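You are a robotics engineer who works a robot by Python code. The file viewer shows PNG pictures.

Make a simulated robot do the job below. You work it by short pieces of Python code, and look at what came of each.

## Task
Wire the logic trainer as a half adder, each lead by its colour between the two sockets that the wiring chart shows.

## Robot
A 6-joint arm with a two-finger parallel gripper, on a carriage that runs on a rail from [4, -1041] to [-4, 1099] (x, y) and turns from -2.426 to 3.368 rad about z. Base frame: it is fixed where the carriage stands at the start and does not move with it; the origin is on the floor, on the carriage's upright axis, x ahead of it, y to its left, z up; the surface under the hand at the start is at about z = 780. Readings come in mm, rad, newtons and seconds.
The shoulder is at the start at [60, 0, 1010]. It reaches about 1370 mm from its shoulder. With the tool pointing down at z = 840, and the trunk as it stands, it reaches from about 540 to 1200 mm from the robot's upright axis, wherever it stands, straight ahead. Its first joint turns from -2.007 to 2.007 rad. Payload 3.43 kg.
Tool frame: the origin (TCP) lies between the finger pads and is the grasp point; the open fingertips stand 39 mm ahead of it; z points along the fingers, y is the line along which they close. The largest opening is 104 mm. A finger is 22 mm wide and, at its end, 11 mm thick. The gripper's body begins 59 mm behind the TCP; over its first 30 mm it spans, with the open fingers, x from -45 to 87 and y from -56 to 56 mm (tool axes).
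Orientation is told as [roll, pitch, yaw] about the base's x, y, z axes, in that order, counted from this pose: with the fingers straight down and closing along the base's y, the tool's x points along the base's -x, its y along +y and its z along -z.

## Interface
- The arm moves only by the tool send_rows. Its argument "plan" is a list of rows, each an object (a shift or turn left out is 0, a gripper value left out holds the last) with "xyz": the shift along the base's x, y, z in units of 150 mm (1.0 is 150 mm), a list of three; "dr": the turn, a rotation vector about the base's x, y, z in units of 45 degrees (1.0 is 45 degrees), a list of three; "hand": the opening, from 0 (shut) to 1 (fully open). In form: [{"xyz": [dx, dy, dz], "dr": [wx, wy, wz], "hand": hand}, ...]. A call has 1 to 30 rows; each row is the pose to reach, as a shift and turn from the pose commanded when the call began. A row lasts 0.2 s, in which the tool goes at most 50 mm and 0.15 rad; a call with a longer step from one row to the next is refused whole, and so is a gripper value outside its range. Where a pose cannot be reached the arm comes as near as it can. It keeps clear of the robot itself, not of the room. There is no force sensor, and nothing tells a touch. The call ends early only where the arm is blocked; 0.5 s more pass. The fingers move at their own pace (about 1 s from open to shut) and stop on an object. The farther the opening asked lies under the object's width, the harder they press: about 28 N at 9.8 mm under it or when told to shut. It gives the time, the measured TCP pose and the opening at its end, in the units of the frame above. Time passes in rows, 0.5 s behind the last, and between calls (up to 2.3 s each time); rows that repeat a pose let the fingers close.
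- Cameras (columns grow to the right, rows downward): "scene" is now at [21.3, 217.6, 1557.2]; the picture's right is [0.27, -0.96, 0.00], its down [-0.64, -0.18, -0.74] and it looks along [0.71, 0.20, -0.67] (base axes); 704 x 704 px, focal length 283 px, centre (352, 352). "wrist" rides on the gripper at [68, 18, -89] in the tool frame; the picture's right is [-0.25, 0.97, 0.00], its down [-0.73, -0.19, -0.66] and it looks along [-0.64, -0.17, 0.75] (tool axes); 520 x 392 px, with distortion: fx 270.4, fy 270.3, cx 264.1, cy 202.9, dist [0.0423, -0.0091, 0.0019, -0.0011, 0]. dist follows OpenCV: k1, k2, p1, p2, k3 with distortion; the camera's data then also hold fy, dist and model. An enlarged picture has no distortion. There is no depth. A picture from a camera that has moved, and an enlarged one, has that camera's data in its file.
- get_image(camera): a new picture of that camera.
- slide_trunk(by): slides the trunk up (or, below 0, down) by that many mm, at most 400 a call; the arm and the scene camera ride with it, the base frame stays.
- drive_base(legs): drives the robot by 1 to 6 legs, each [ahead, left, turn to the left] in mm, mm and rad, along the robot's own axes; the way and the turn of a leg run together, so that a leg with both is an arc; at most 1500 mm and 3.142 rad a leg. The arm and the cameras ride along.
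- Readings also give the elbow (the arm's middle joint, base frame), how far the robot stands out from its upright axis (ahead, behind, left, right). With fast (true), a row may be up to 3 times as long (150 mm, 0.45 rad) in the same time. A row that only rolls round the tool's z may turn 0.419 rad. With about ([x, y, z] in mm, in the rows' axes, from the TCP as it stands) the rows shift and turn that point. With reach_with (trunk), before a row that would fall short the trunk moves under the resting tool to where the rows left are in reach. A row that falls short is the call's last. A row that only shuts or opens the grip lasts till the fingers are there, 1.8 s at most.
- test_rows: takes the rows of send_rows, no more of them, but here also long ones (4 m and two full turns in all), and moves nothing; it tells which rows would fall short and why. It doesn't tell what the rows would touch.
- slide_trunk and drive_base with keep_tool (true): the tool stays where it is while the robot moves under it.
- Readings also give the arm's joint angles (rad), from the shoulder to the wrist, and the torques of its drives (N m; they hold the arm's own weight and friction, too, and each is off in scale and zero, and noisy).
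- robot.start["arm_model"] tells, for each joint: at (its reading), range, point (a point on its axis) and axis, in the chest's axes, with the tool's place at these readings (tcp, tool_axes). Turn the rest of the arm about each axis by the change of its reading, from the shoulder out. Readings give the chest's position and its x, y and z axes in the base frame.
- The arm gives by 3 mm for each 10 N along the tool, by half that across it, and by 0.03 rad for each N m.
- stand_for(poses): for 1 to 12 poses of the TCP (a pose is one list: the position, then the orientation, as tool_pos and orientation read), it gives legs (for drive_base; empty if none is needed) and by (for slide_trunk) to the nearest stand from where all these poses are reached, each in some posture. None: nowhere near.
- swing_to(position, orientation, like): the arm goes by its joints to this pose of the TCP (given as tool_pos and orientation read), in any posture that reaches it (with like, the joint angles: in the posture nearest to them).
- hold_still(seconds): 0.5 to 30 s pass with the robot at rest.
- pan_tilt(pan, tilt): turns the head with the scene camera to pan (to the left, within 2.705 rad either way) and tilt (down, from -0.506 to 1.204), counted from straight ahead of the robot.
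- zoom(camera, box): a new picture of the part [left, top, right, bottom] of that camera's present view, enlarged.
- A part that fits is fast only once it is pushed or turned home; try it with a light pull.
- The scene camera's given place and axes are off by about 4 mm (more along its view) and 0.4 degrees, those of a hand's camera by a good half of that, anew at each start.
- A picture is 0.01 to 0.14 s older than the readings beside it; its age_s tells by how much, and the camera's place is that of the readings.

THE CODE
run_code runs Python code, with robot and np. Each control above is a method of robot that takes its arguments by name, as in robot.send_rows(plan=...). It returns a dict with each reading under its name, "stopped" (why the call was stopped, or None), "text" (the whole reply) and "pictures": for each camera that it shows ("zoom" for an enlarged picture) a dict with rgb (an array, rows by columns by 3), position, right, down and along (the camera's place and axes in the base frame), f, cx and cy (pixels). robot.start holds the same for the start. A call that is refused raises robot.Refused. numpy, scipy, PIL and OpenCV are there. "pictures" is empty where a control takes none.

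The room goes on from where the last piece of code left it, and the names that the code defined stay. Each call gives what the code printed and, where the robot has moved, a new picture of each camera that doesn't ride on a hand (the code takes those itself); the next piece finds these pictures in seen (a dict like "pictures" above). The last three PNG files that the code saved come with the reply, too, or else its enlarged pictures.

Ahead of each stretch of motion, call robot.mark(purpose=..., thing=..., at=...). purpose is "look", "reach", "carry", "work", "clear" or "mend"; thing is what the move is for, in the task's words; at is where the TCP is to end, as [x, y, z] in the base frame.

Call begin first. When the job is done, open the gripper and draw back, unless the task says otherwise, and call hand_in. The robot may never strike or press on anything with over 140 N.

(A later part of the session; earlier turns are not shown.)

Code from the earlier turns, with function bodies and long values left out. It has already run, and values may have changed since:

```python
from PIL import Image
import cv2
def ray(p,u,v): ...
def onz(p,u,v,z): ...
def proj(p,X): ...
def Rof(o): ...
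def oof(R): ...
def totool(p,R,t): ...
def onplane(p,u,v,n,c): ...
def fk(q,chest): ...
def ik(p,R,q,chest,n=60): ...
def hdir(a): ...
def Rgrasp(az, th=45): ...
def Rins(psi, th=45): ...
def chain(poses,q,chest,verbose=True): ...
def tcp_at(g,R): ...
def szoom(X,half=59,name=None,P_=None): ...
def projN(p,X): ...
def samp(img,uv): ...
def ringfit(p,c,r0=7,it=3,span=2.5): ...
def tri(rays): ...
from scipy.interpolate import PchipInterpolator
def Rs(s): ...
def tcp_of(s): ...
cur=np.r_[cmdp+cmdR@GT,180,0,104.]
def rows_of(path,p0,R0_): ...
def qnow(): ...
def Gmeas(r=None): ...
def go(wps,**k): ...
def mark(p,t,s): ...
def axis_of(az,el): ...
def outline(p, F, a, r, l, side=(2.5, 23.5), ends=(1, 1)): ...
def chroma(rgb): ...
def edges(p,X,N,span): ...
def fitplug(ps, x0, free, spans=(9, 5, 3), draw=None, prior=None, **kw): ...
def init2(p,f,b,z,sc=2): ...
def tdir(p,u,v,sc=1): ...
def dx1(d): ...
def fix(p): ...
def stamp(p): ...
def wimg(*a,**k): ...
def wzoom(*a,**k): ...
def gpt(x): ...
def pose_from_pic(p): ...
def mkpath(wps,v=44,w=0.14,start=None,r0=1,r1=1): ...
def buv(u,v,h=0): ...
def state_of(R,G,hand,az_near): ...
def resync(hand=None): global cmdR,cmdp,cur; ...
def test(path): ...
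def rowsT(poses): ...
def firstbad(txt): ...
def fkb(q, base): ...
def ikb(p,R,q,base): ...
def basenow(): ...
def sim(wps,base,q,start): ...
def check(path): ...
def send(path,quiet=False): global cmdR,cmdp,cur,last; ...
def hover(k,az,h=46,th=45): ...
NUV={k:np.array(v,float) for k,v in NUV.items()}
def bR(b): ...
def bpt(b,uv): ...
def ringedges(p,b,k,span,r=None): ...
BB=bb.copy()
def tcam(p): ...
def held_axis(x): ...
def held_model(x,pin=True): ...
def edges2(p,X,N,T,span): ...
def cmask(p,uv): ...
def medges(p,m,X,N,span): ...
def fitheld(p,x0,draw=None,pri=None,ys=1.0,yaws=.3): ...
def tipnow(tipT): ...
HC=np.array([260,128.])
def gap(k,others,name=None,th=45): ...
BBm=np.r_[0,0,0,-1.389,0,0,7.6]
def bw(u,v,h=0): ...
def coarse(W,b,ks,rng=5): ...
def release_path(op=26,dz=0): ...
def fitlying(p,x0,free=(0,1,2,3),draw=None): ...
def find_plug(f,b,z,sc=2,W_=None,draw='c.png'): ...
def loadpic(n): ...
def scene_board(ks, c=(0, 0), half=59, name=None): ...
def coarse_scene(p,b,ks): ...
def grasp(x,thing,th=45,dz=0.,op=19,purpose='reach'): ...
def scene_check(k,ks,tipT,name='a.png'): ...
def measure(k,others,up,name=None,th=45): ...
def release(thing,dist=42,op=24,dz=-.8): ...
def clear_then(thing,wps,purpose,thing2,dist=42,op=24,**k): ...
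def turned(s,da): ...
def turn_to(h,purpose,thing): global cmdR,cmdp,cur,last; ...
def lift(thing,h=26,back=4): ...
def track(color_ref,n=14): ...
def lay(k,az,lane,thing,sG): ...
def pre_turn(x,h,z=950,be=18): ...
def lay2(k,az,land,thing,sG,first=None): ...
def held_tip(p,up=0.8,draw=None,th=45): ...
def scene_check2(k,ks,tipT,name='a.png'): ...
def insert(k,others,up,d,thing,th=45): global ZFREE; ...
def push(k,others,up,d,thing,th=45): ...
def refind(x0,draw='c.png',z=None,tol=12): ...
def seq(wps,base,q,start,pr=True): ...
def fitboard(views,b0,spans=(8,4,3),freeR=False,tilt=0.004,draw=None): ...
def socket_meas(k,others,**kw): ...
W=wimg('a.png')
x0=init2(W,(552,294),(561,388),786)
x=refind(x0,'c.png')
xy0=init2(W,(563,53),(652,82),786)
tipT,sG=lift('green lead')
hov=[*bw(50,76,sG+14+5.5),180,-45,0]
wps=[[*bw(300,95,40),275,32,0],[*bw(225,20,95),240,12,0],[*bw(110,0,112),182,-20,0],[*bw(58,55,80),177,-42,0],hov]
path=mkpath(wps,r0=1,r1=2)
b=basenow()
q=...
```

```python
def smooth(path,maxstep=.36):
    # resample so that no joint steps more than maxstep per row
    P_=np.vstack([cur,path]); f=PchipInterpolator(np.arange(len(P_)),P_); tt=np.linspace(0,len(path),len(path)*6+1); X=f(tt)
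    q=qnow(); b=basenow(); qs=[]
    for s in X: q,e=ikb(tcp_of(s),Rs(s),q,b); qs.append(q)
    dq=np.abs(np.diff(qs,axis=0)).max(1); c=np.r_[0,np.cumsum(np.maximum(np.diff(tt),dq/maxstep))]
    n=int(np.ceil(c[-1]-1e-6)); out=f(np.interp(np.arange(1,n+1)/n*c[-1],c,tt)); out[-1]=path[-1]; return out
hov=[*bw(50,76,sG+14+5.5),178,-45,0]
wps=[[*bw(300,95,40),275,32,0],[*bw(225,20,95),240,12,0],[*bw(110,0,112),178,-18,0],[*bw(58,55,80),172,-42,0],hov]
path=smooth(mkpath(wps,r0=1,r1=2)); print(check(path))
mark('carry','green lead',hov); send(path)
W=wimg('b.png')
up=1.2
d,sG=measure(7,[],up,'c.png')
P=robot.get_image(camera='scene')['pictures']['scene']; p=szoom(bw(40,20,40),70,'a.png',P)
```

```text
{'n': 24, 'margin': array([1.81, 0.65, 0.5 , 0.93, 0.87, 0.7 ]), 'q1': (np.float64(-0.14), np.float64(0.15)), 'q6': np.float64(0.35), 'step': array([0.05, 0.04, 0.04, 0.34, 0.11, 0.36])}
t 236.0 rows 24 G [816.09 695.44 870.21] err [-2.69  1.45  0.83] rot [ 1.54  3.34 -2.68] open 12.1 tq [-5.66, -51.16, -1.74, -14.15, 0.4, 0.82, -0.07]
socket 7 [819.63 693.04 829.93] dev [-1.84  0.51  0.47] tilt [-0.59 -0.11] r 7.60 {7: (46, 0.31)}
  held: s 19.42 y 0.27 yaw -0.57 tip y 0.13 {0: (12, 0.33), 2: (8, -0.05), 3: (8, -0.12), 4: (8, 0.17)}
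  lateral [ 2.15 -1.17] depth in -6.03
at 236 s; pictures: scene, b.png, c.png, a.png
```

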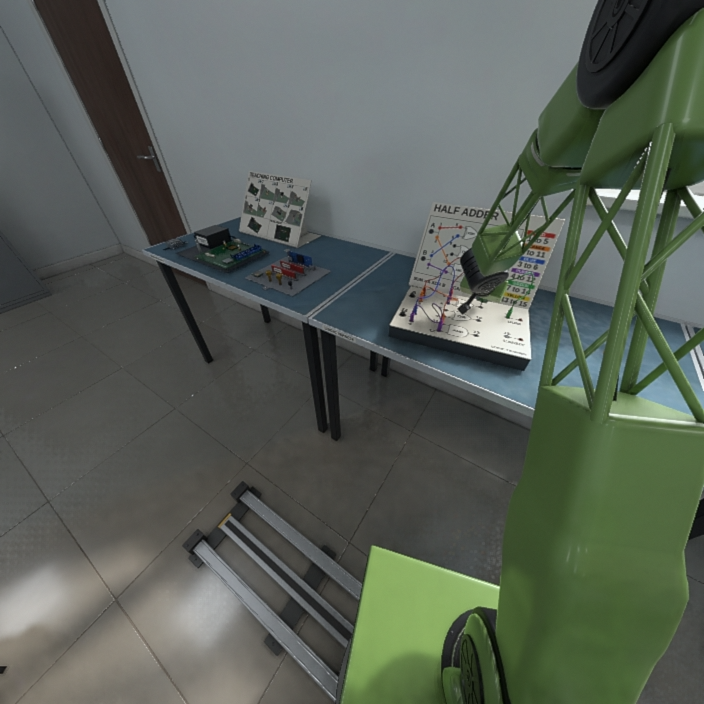

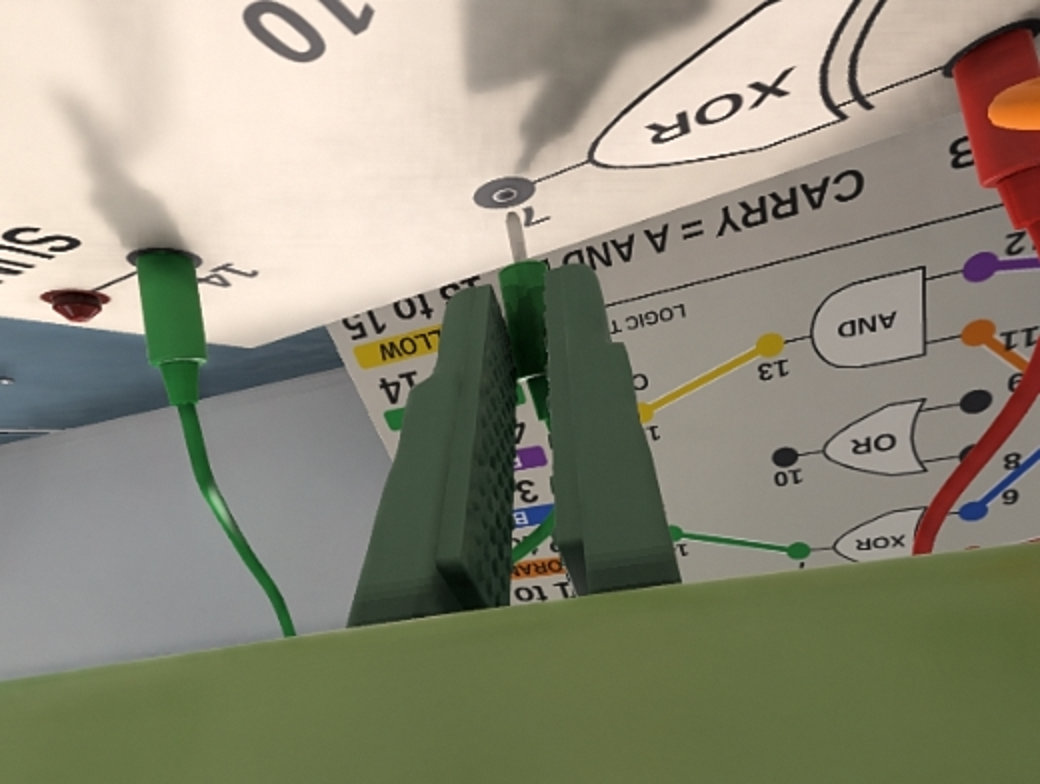

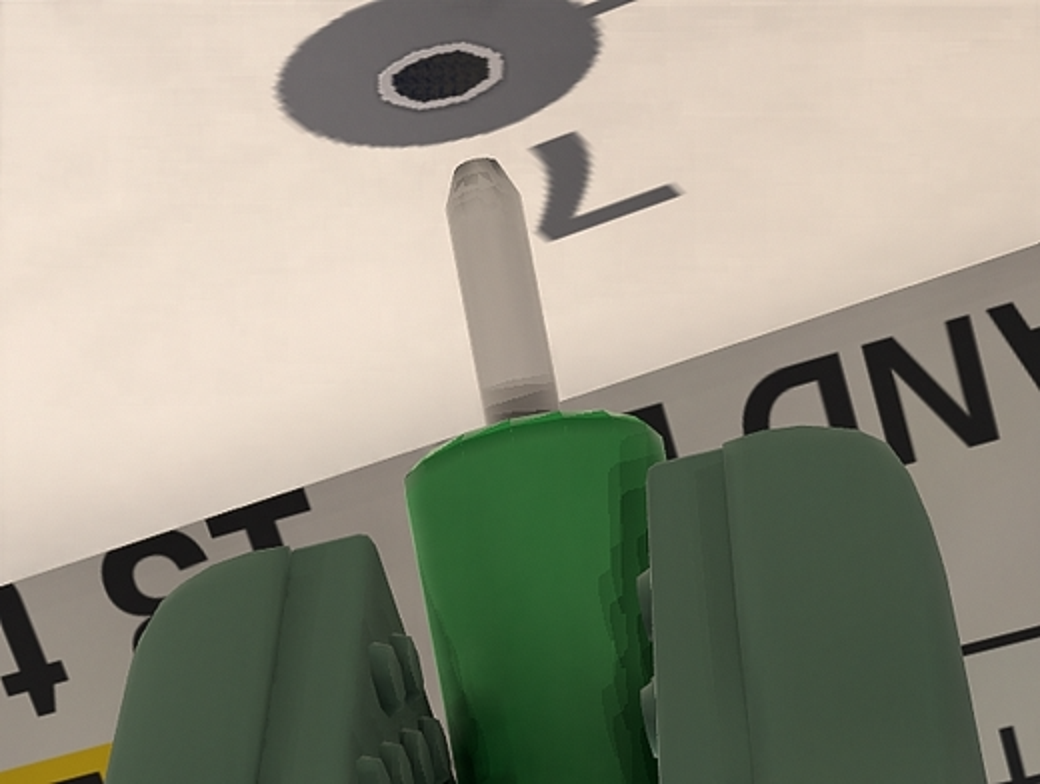

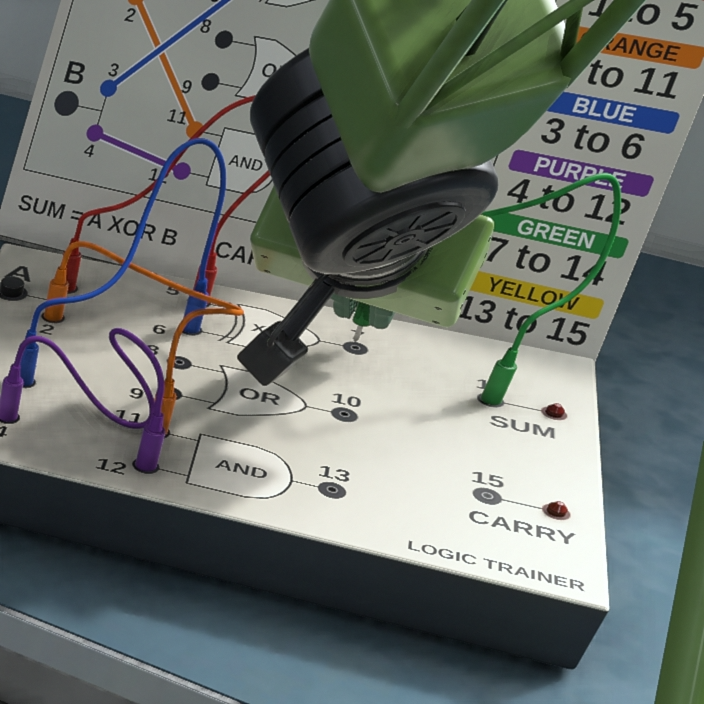

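```python
tT,sG=held_tip(wzoom(HC,50),up)
scene_check2(7,[7,10,13,15],tT,'a.png')
```

```text
held: s 19.42 y 0.27 yaw -0.57 tip y 0.13 {0: (12, 0.33), 2: (8, -0.05), 3: (8, -0.11), 4: (8, 0.19)}
at 236 s; pictures: a.png
```

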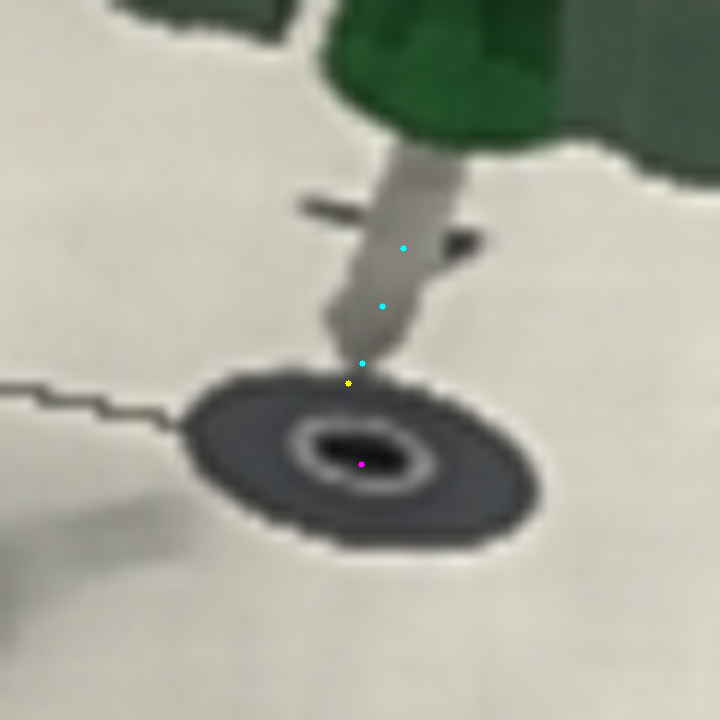

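```python
insert(7,[],up,d,'green lead')
W=wimg('c.png')
```

```text
t 237.1 rows 3 G [818.59 693.04 860.71] err [-2.34  0.22  1.07] rot [ 1.54  3.34 -2.68] open 12.1 tq [-3.5, -51.21, -1.21, -13.03, -0.09, 0.85, 0.29]
socket 7 [819.28 693.11 829.3 ] dev [-1.84 -0.66  0.07] tilt [ 0.35 -2.7 ] r 7.60 {7: (41, 0.29)}
  held: s 19.50 y 0.26 yaw -0.62 tip y 0.10 {0: (12, 0.12), 2: (8, 0.08), 3: (8, -0.09), 4: (8, 0.12)}
  lateral [-0.34  0.09] depth in 3.14
t 238.1 rows 4 G [819.12 693.57 850.19] err [-1.81  0.76  4.54] rot [ 2.1  -0.68 -0.97] open 12.1 tq [-4.99, -41.31, -1.31, -10.0, 0.74, -0.48, -0.28]
socket 7 [818.5  693.18 825.63] dev [-2.09 -0.05 -0.13] tilt [1.46 3.43] r 7.60 {7: (27, 0.23)}
  held: s 19.59 y 0.28 yaw -0.00 tip y 0.28 {0: (12, -0.11), 2: (5, 0.02), 3: (2, 0.26), 4: (1, -0.29)}
  lateral [-1.27 -0.03] depth in 13.58
overtravel 4.3
t 238.6 rows 1 G [819.38 693.54 850.2 ] err [-1.55  0.72 -1.05] rot [ 0.87  4.37 -2.39] open 12.1 tq [-4.57, -54.42, -0.06, -18.23, -0.68, 1.75, 0.31]
socket 7 [818.31 693.21 831.33] dev [-2.02 -0.06 -0.02] tilt [ 1.51 -1.75] r 7.60 {7: (28, 0.22)}
  held: s 19.59 y 0.28 yaw 0.00 tip y 0.28 {0: (12, -0.09), 2: (6, 0.1), 3: (2, 0.11), 4: (1, -0.41)}
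  lateral [-1.29  0.03] depth in 13.66
at 239 s; pictures: scene, a.png, b.png, c.png
```

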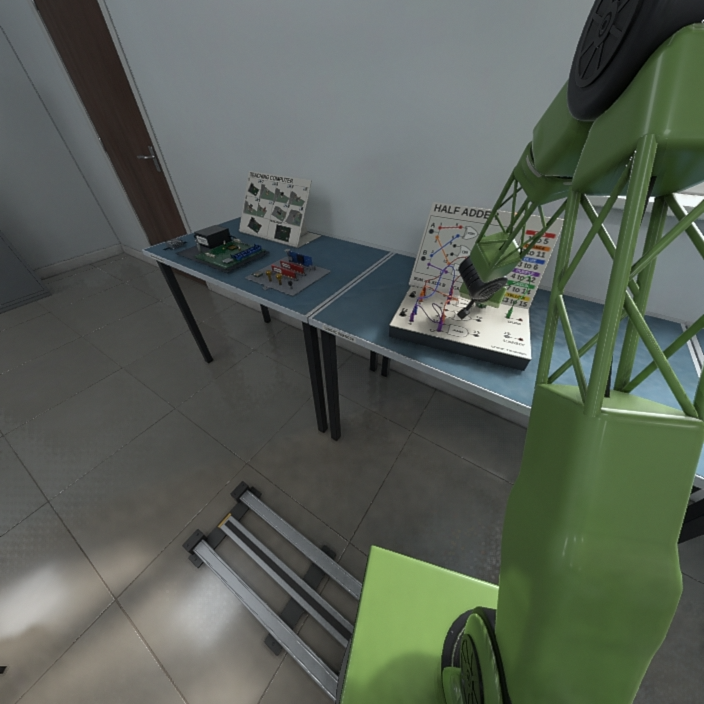

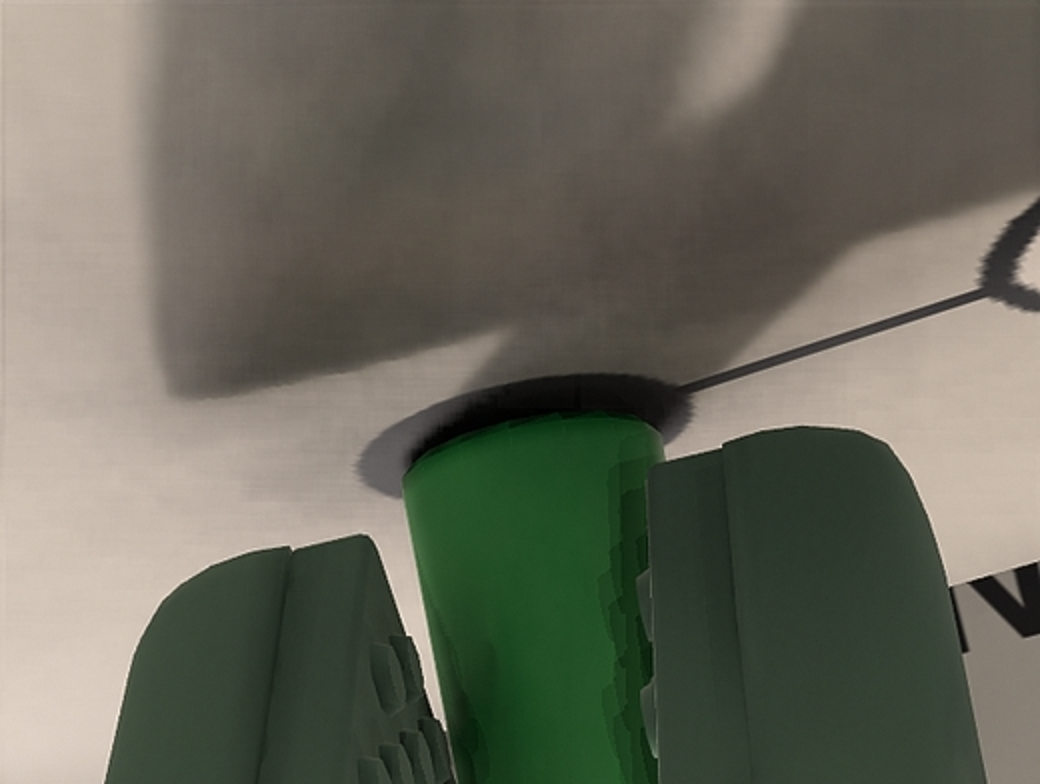

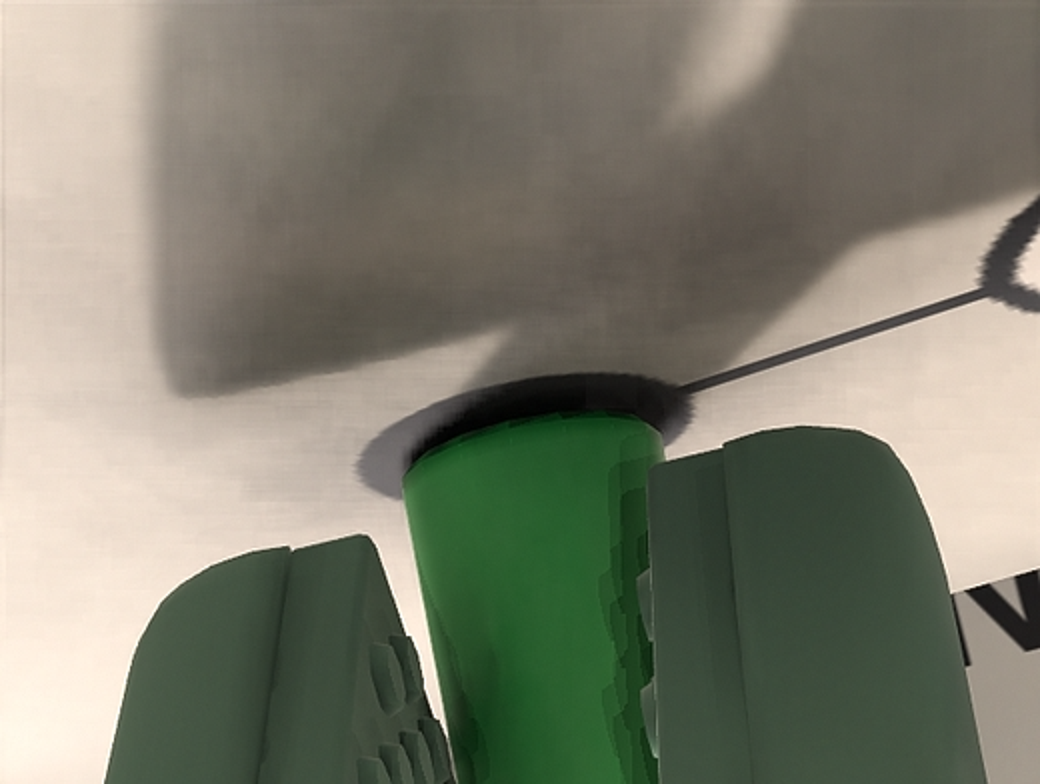

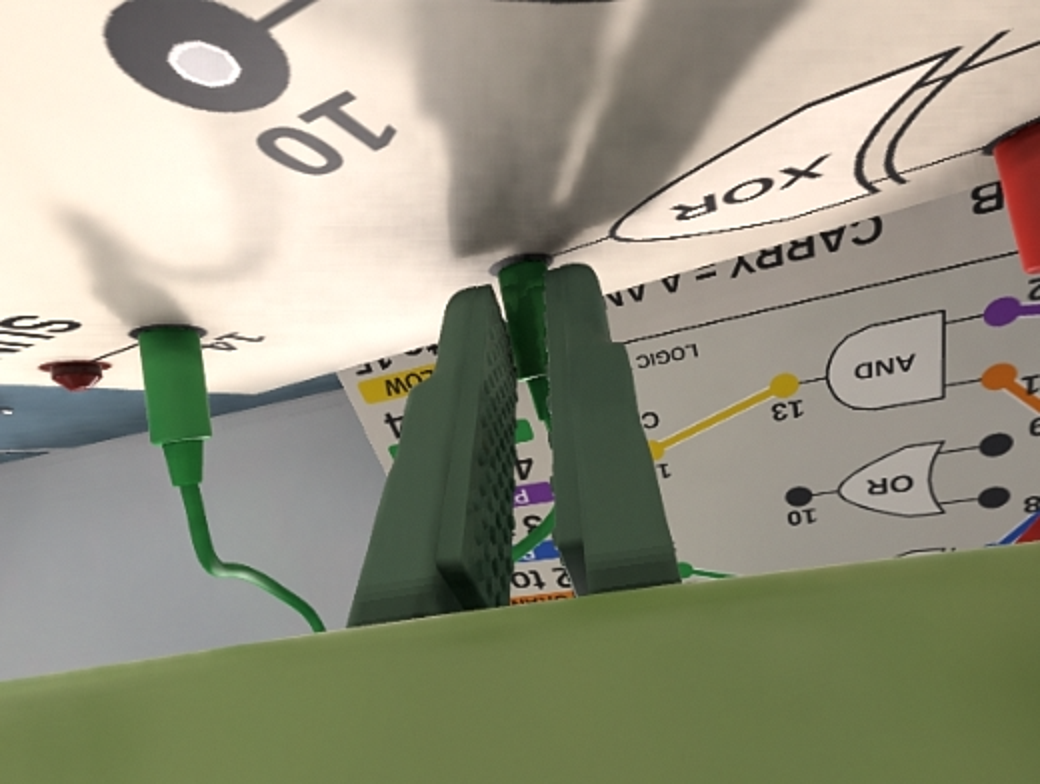

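```python
ims=[]
for c_ in [(84,168),(263,133),(505,70)]:
    p=robot.zoom(camera='wrist',box=[max(0,min(c_[0]-44,432)),c_[1]-33,max(0,min(c_[0]-44,432))+88,c_[1]+33])['pictures']['zoom']; ims.append(p['rgb'])
Image.fromarray(cv2.resize(np.hstack(ims[:2]),None,fx=1.5,fy=1.5,interpolation=cv2.INTER_CUBIC)).save('a.png')
Image.fromarray(cv2.resize(ims[2],None,fx=1.5,fy=1.5,interpolation=cv2.INTER_CUBIC)).save('b.png')
print(ZFREE,cur,Gmeas())
```

```text
829.9313006840027 [820.93 692.81 851.25 178.   -45.     0.  ] [819.38 693.54 850.2 ]
at 239 s; pictures: a.png, b.png
```

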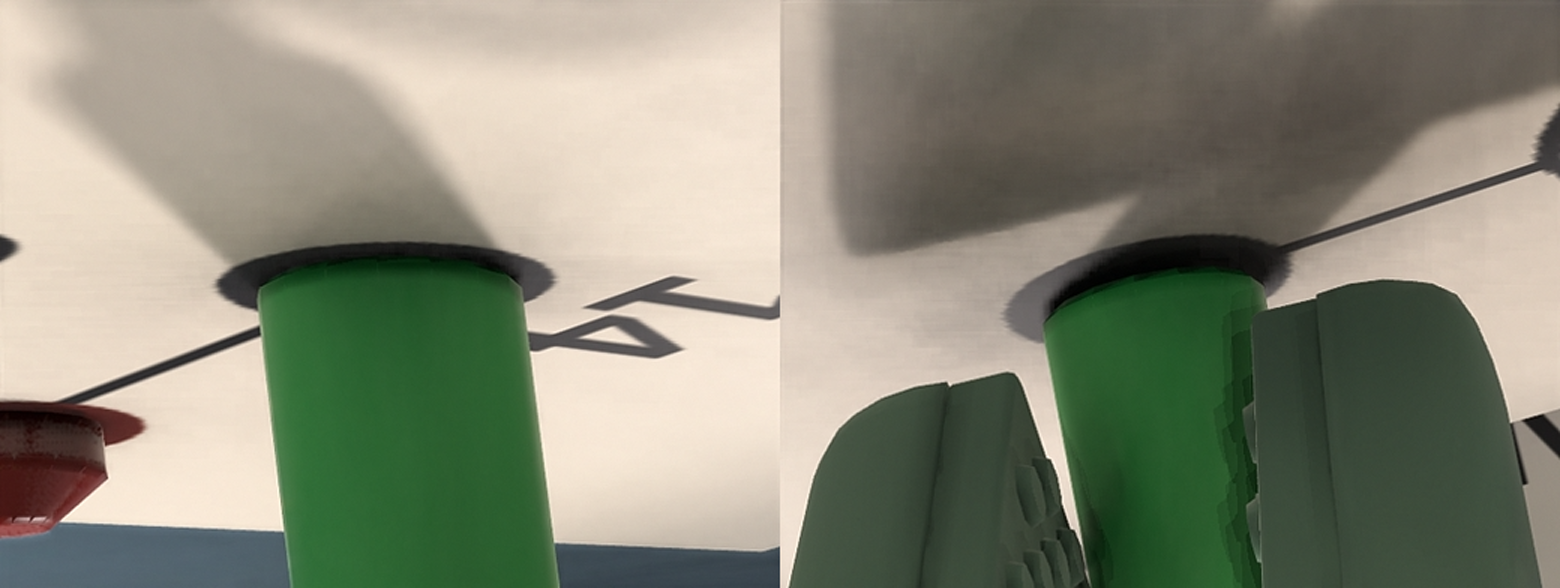

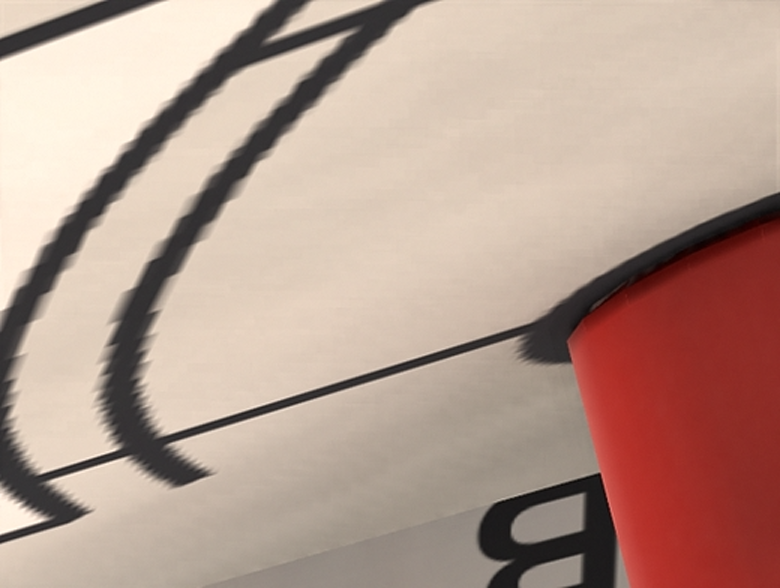

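```python
def crop(im,c,w=110,h=55,sc=6,g=.5):
    a=im[c[1]-h:c[1]+h,c[0]-w:c[0]+w].astype(float)/255; a=(a**g*255).astype(np.uint8); return cv2.resize(a,None,fx=sc,fy=sc,interpolation=cv2.INTER_CUBIC)
A=crop(ims[0],(257,190),125,50,5); B=crop(ims[1],(247,190),125,50,5)
Image.fromarray(np.vstack([A,B])).save('a.png')
W=wimg()
for k in (7,14):
    X=bpt(BB,NUV[k])[0]; v=W['position']-X; print(k,np.linalg.norm(v),np.degrees(np.arcsin(v[2]/np.linalg.norm(v))))
```

```text
7 129.69324108519913 19.394166862362454
14 155.9859330184541 16.084391640222705
at 239 s; pictures: a.png
```

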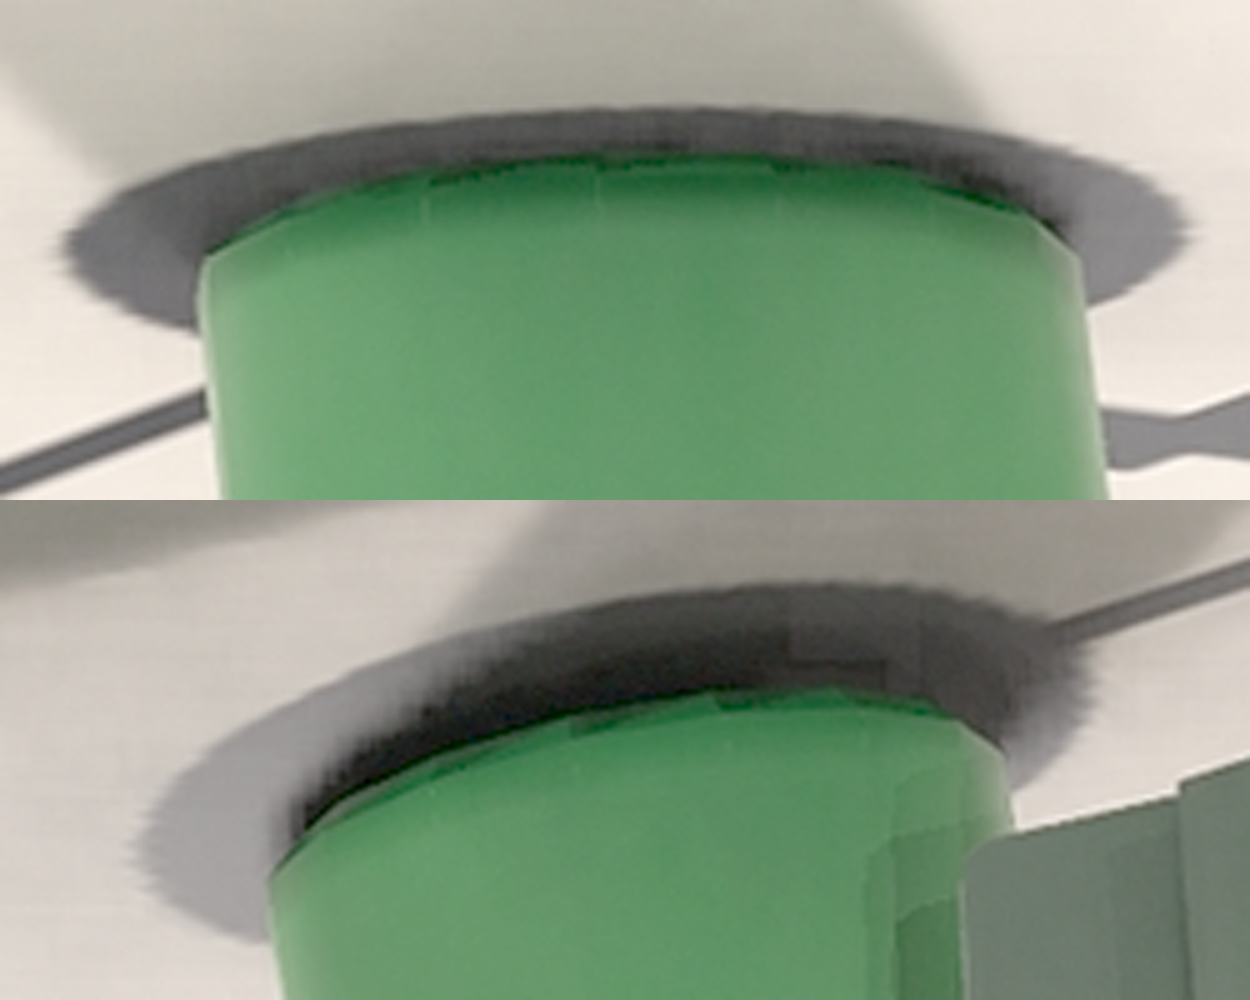

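```python
t=cur.copy(); t[2]=845.65-2.8
mark('work','green lead',t); go([t],v=4.5,r0=0,r1=1)
d,sG=measure(7,[],up,'b.png')
p=robot.zoom(camera='wrist',box=[219,100,307,166])['pictures']['zoom']
Image.fromarray(np.vstack([B,crop(p['rgb'],(247,190),125,50,5)])).save('a.png')
```

```text
t 239.4 rows 3 G [819.   693.6  850.06] err [-1.93  0.78  7.21] rot [ -0.39 -10.59  -4.09] open 12.1 tq [-5.33, -38.65, -1.47, -7.17, 1.19, -2.04, -0.02]
socket 7 [818.35 693.19 823.12] dev [-2.36 -0.02  0.03] tilt [ 3.09 -0.47] r 7.60 {7: (26, 0.2)}
  held: s 19.57 y 0.25 yaw -0.19 tip y 0.20 {0: (12, -0.05), 2: (6, 0.1)}
  lateral [-1.75  0.14] depth in 13.85
at 239 s; pictures: scene, b.png, a.png
```

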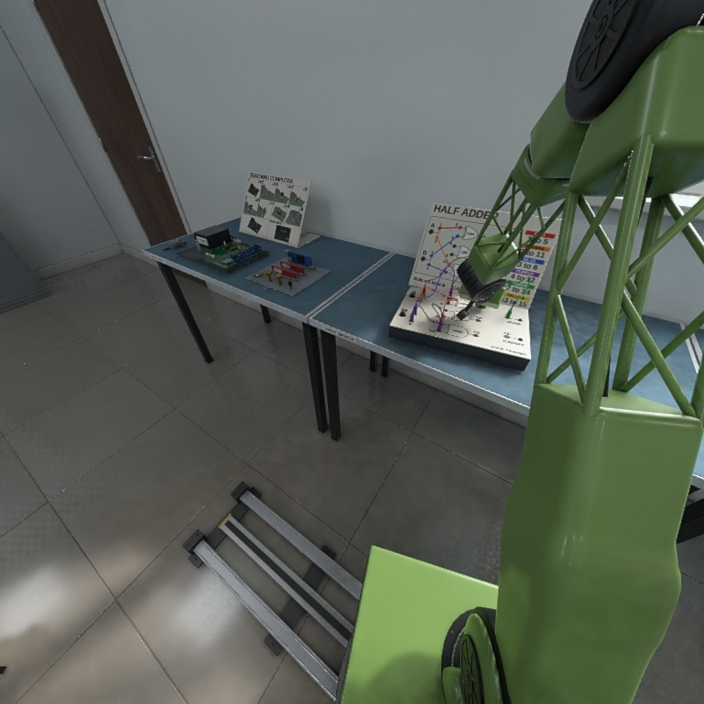

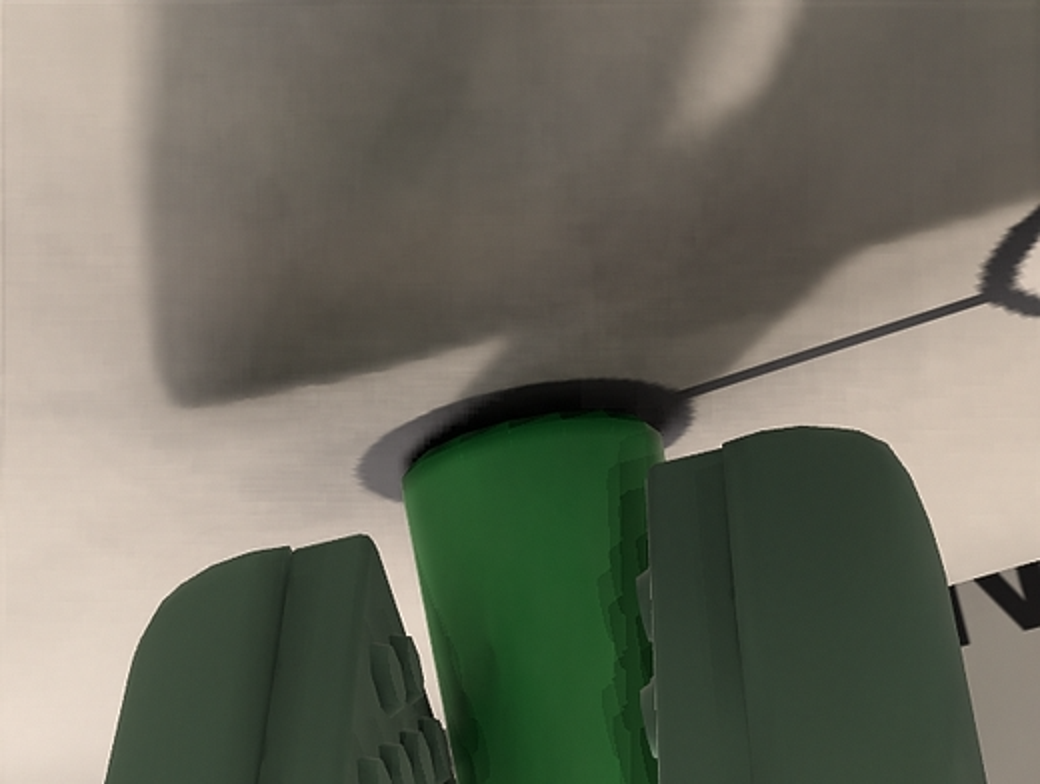

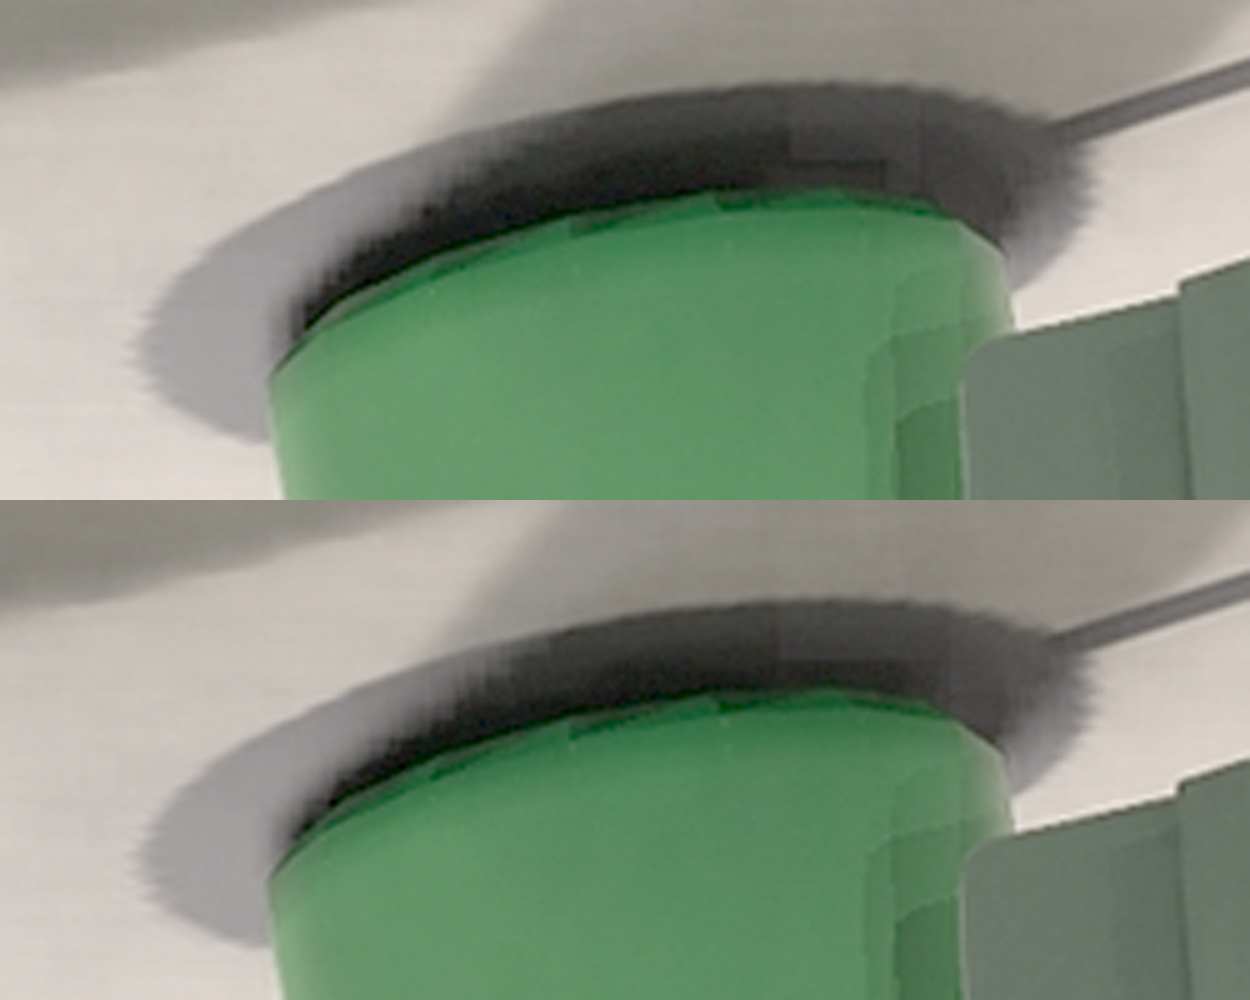

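```python
t=cur.copy(); t[4]=-47.5; t[:3]+=hdir(178)*0.9+[0,0,.6]
mark('work','green lead',t); send([t])
d,sG=measure(7,[],up,'b.png')
p2=robot.zoom(camera='wrist',box=[219,100,307,166])['pictures']['zoom']
Image.fromarray(np.vstack([crop(p['rgb'],(247,190),125,50,5),crop(p2['rgb'],(247,190),125,50,5)])).save('a.png')
```

```text
t 240.0 rows 1 G [818.1  692.87 851.01] err [-1.93  0.02  7.56] rot [-3.64 -7.85 -3.79] open 12.1 tq [-4.07, -38.49, -1.99, -7.65, 1.0, -1.42, -0.28]
socket 7 [819.24 693.   823.64] dev [-1.47 -0.97  0.9 ] tilt [0.38 1.57] r 7.60 {7: (25, 0.19)}
  held: s 19.55 y 0.23 yaw -0.31 tip y 0.15 {0: (12, 0.02), 2: (8, 0.02), 3: (1, -0.85)}
  lateral [-1.32  0.14] depth in 13.75
at 240 s; pictures: scene, b.png, a.png
```

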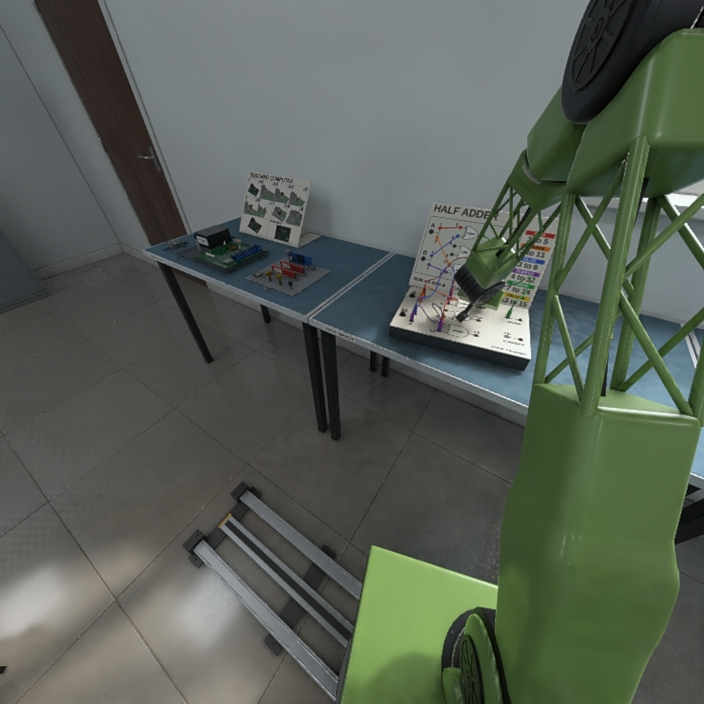

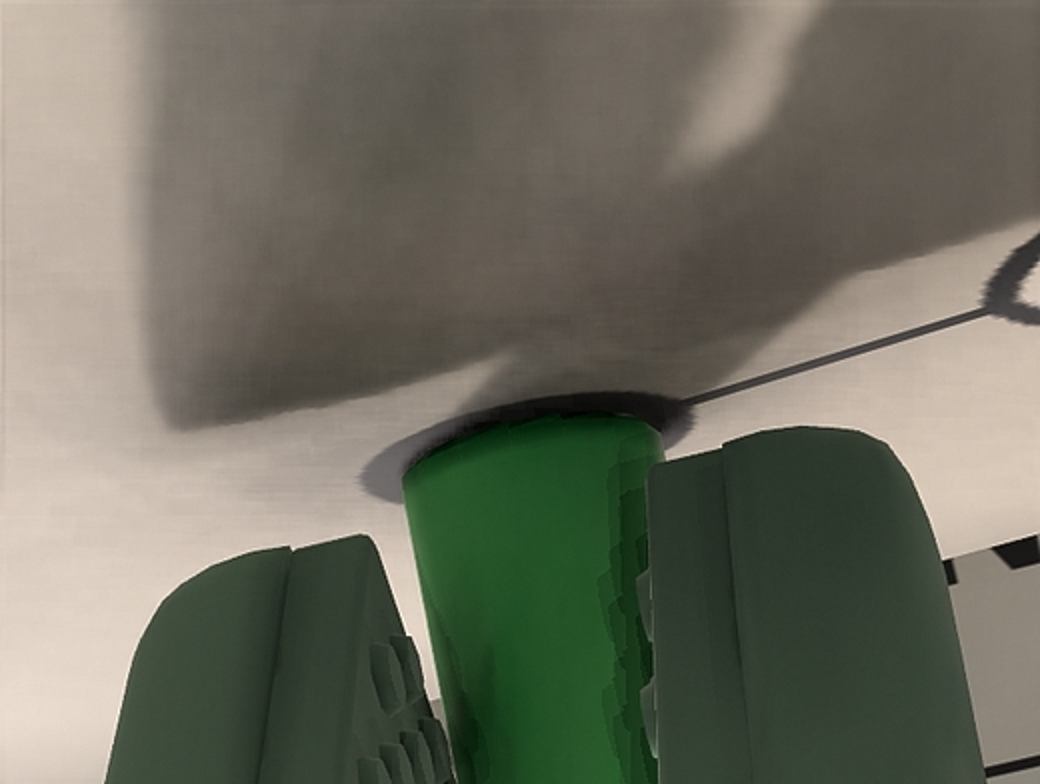

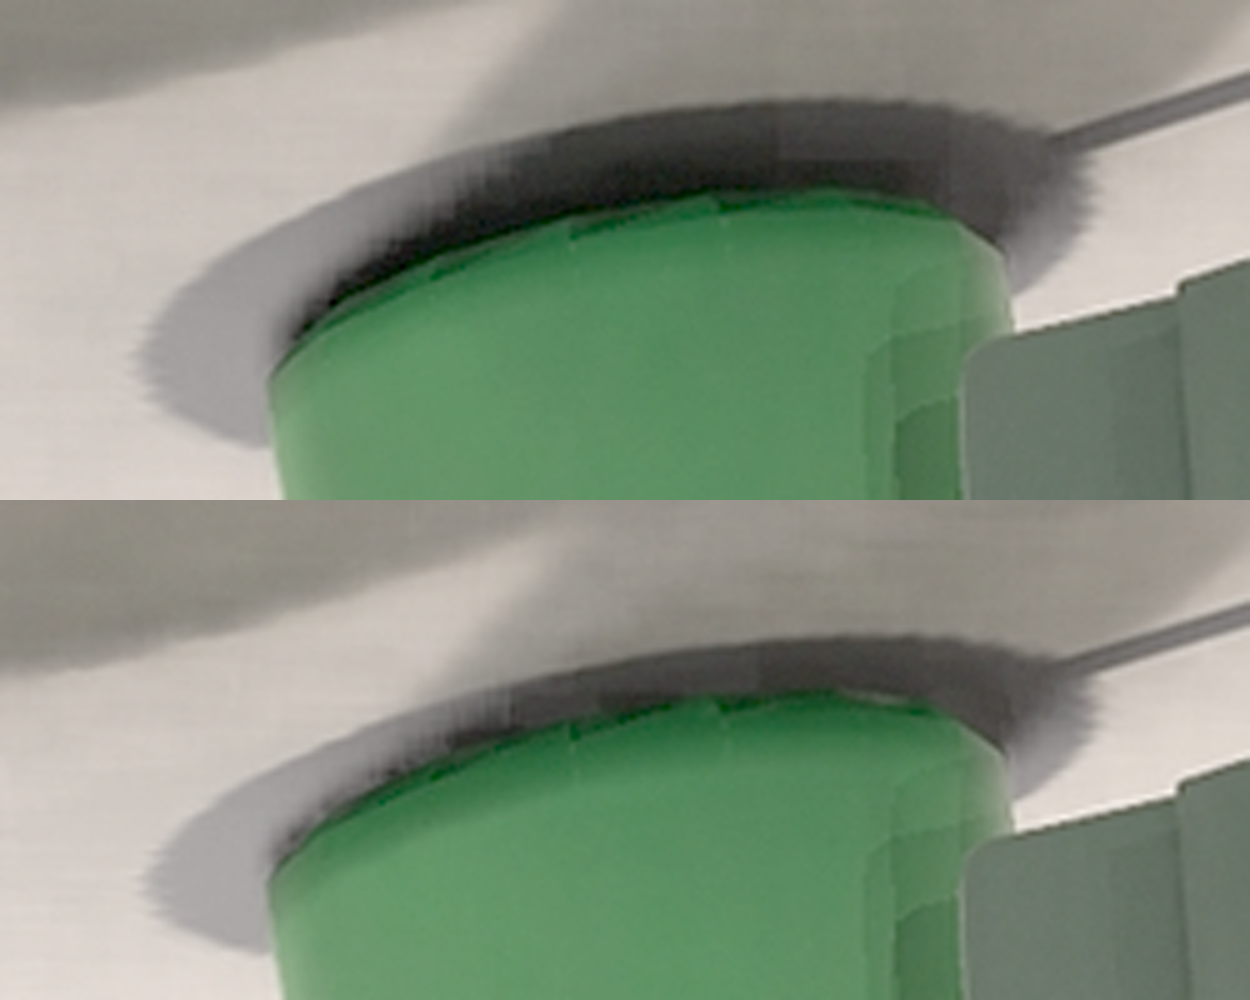

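```python
t=cur.copy(); t[2]=851.8
mark('work','green lead',t); send([t])
d,sG=measure(7,[],up,'b.png')
p3=robot.zoom(camera='wrist',box=[219,100,307,166])['pictures']['zoom']
Image.fromarray(np.vstack([crop(p2['rgb'],(247,190),125,50,5),crop(p3['rgb'],(247,190),125,50,5)])).save('a.png')
P=robot.get_image(camera='scene')['pictures']['scene']; p=szoom(bw(60,40,60),70,'c.png',P)
```

```text
t 240.4 rows 1 G [818.51 692.89 851.07] err [-1.52  0.04 -0.73] rot [-2.53  5.12 -3.04] open 12.1 tq [-4.38, -52.48, -1.63, -14.26, -0.75, 2.07, 0.48]
socket 7 [818.12 693.16 832.15] dev [-2.18 -0.78  1.12] tilt [2.18 1.63] r 7.60 {7: (26, 0.18)}
  held: s 19.49 y 0.24 yaw -0.23 tip y 0.19 {0: (12, -0.03), 2: (5, -0.16)}
  lateral [-2.01  0.22] depth in 13.86
at 240 s; pictures: scene, b.png, a.png, c.png
```

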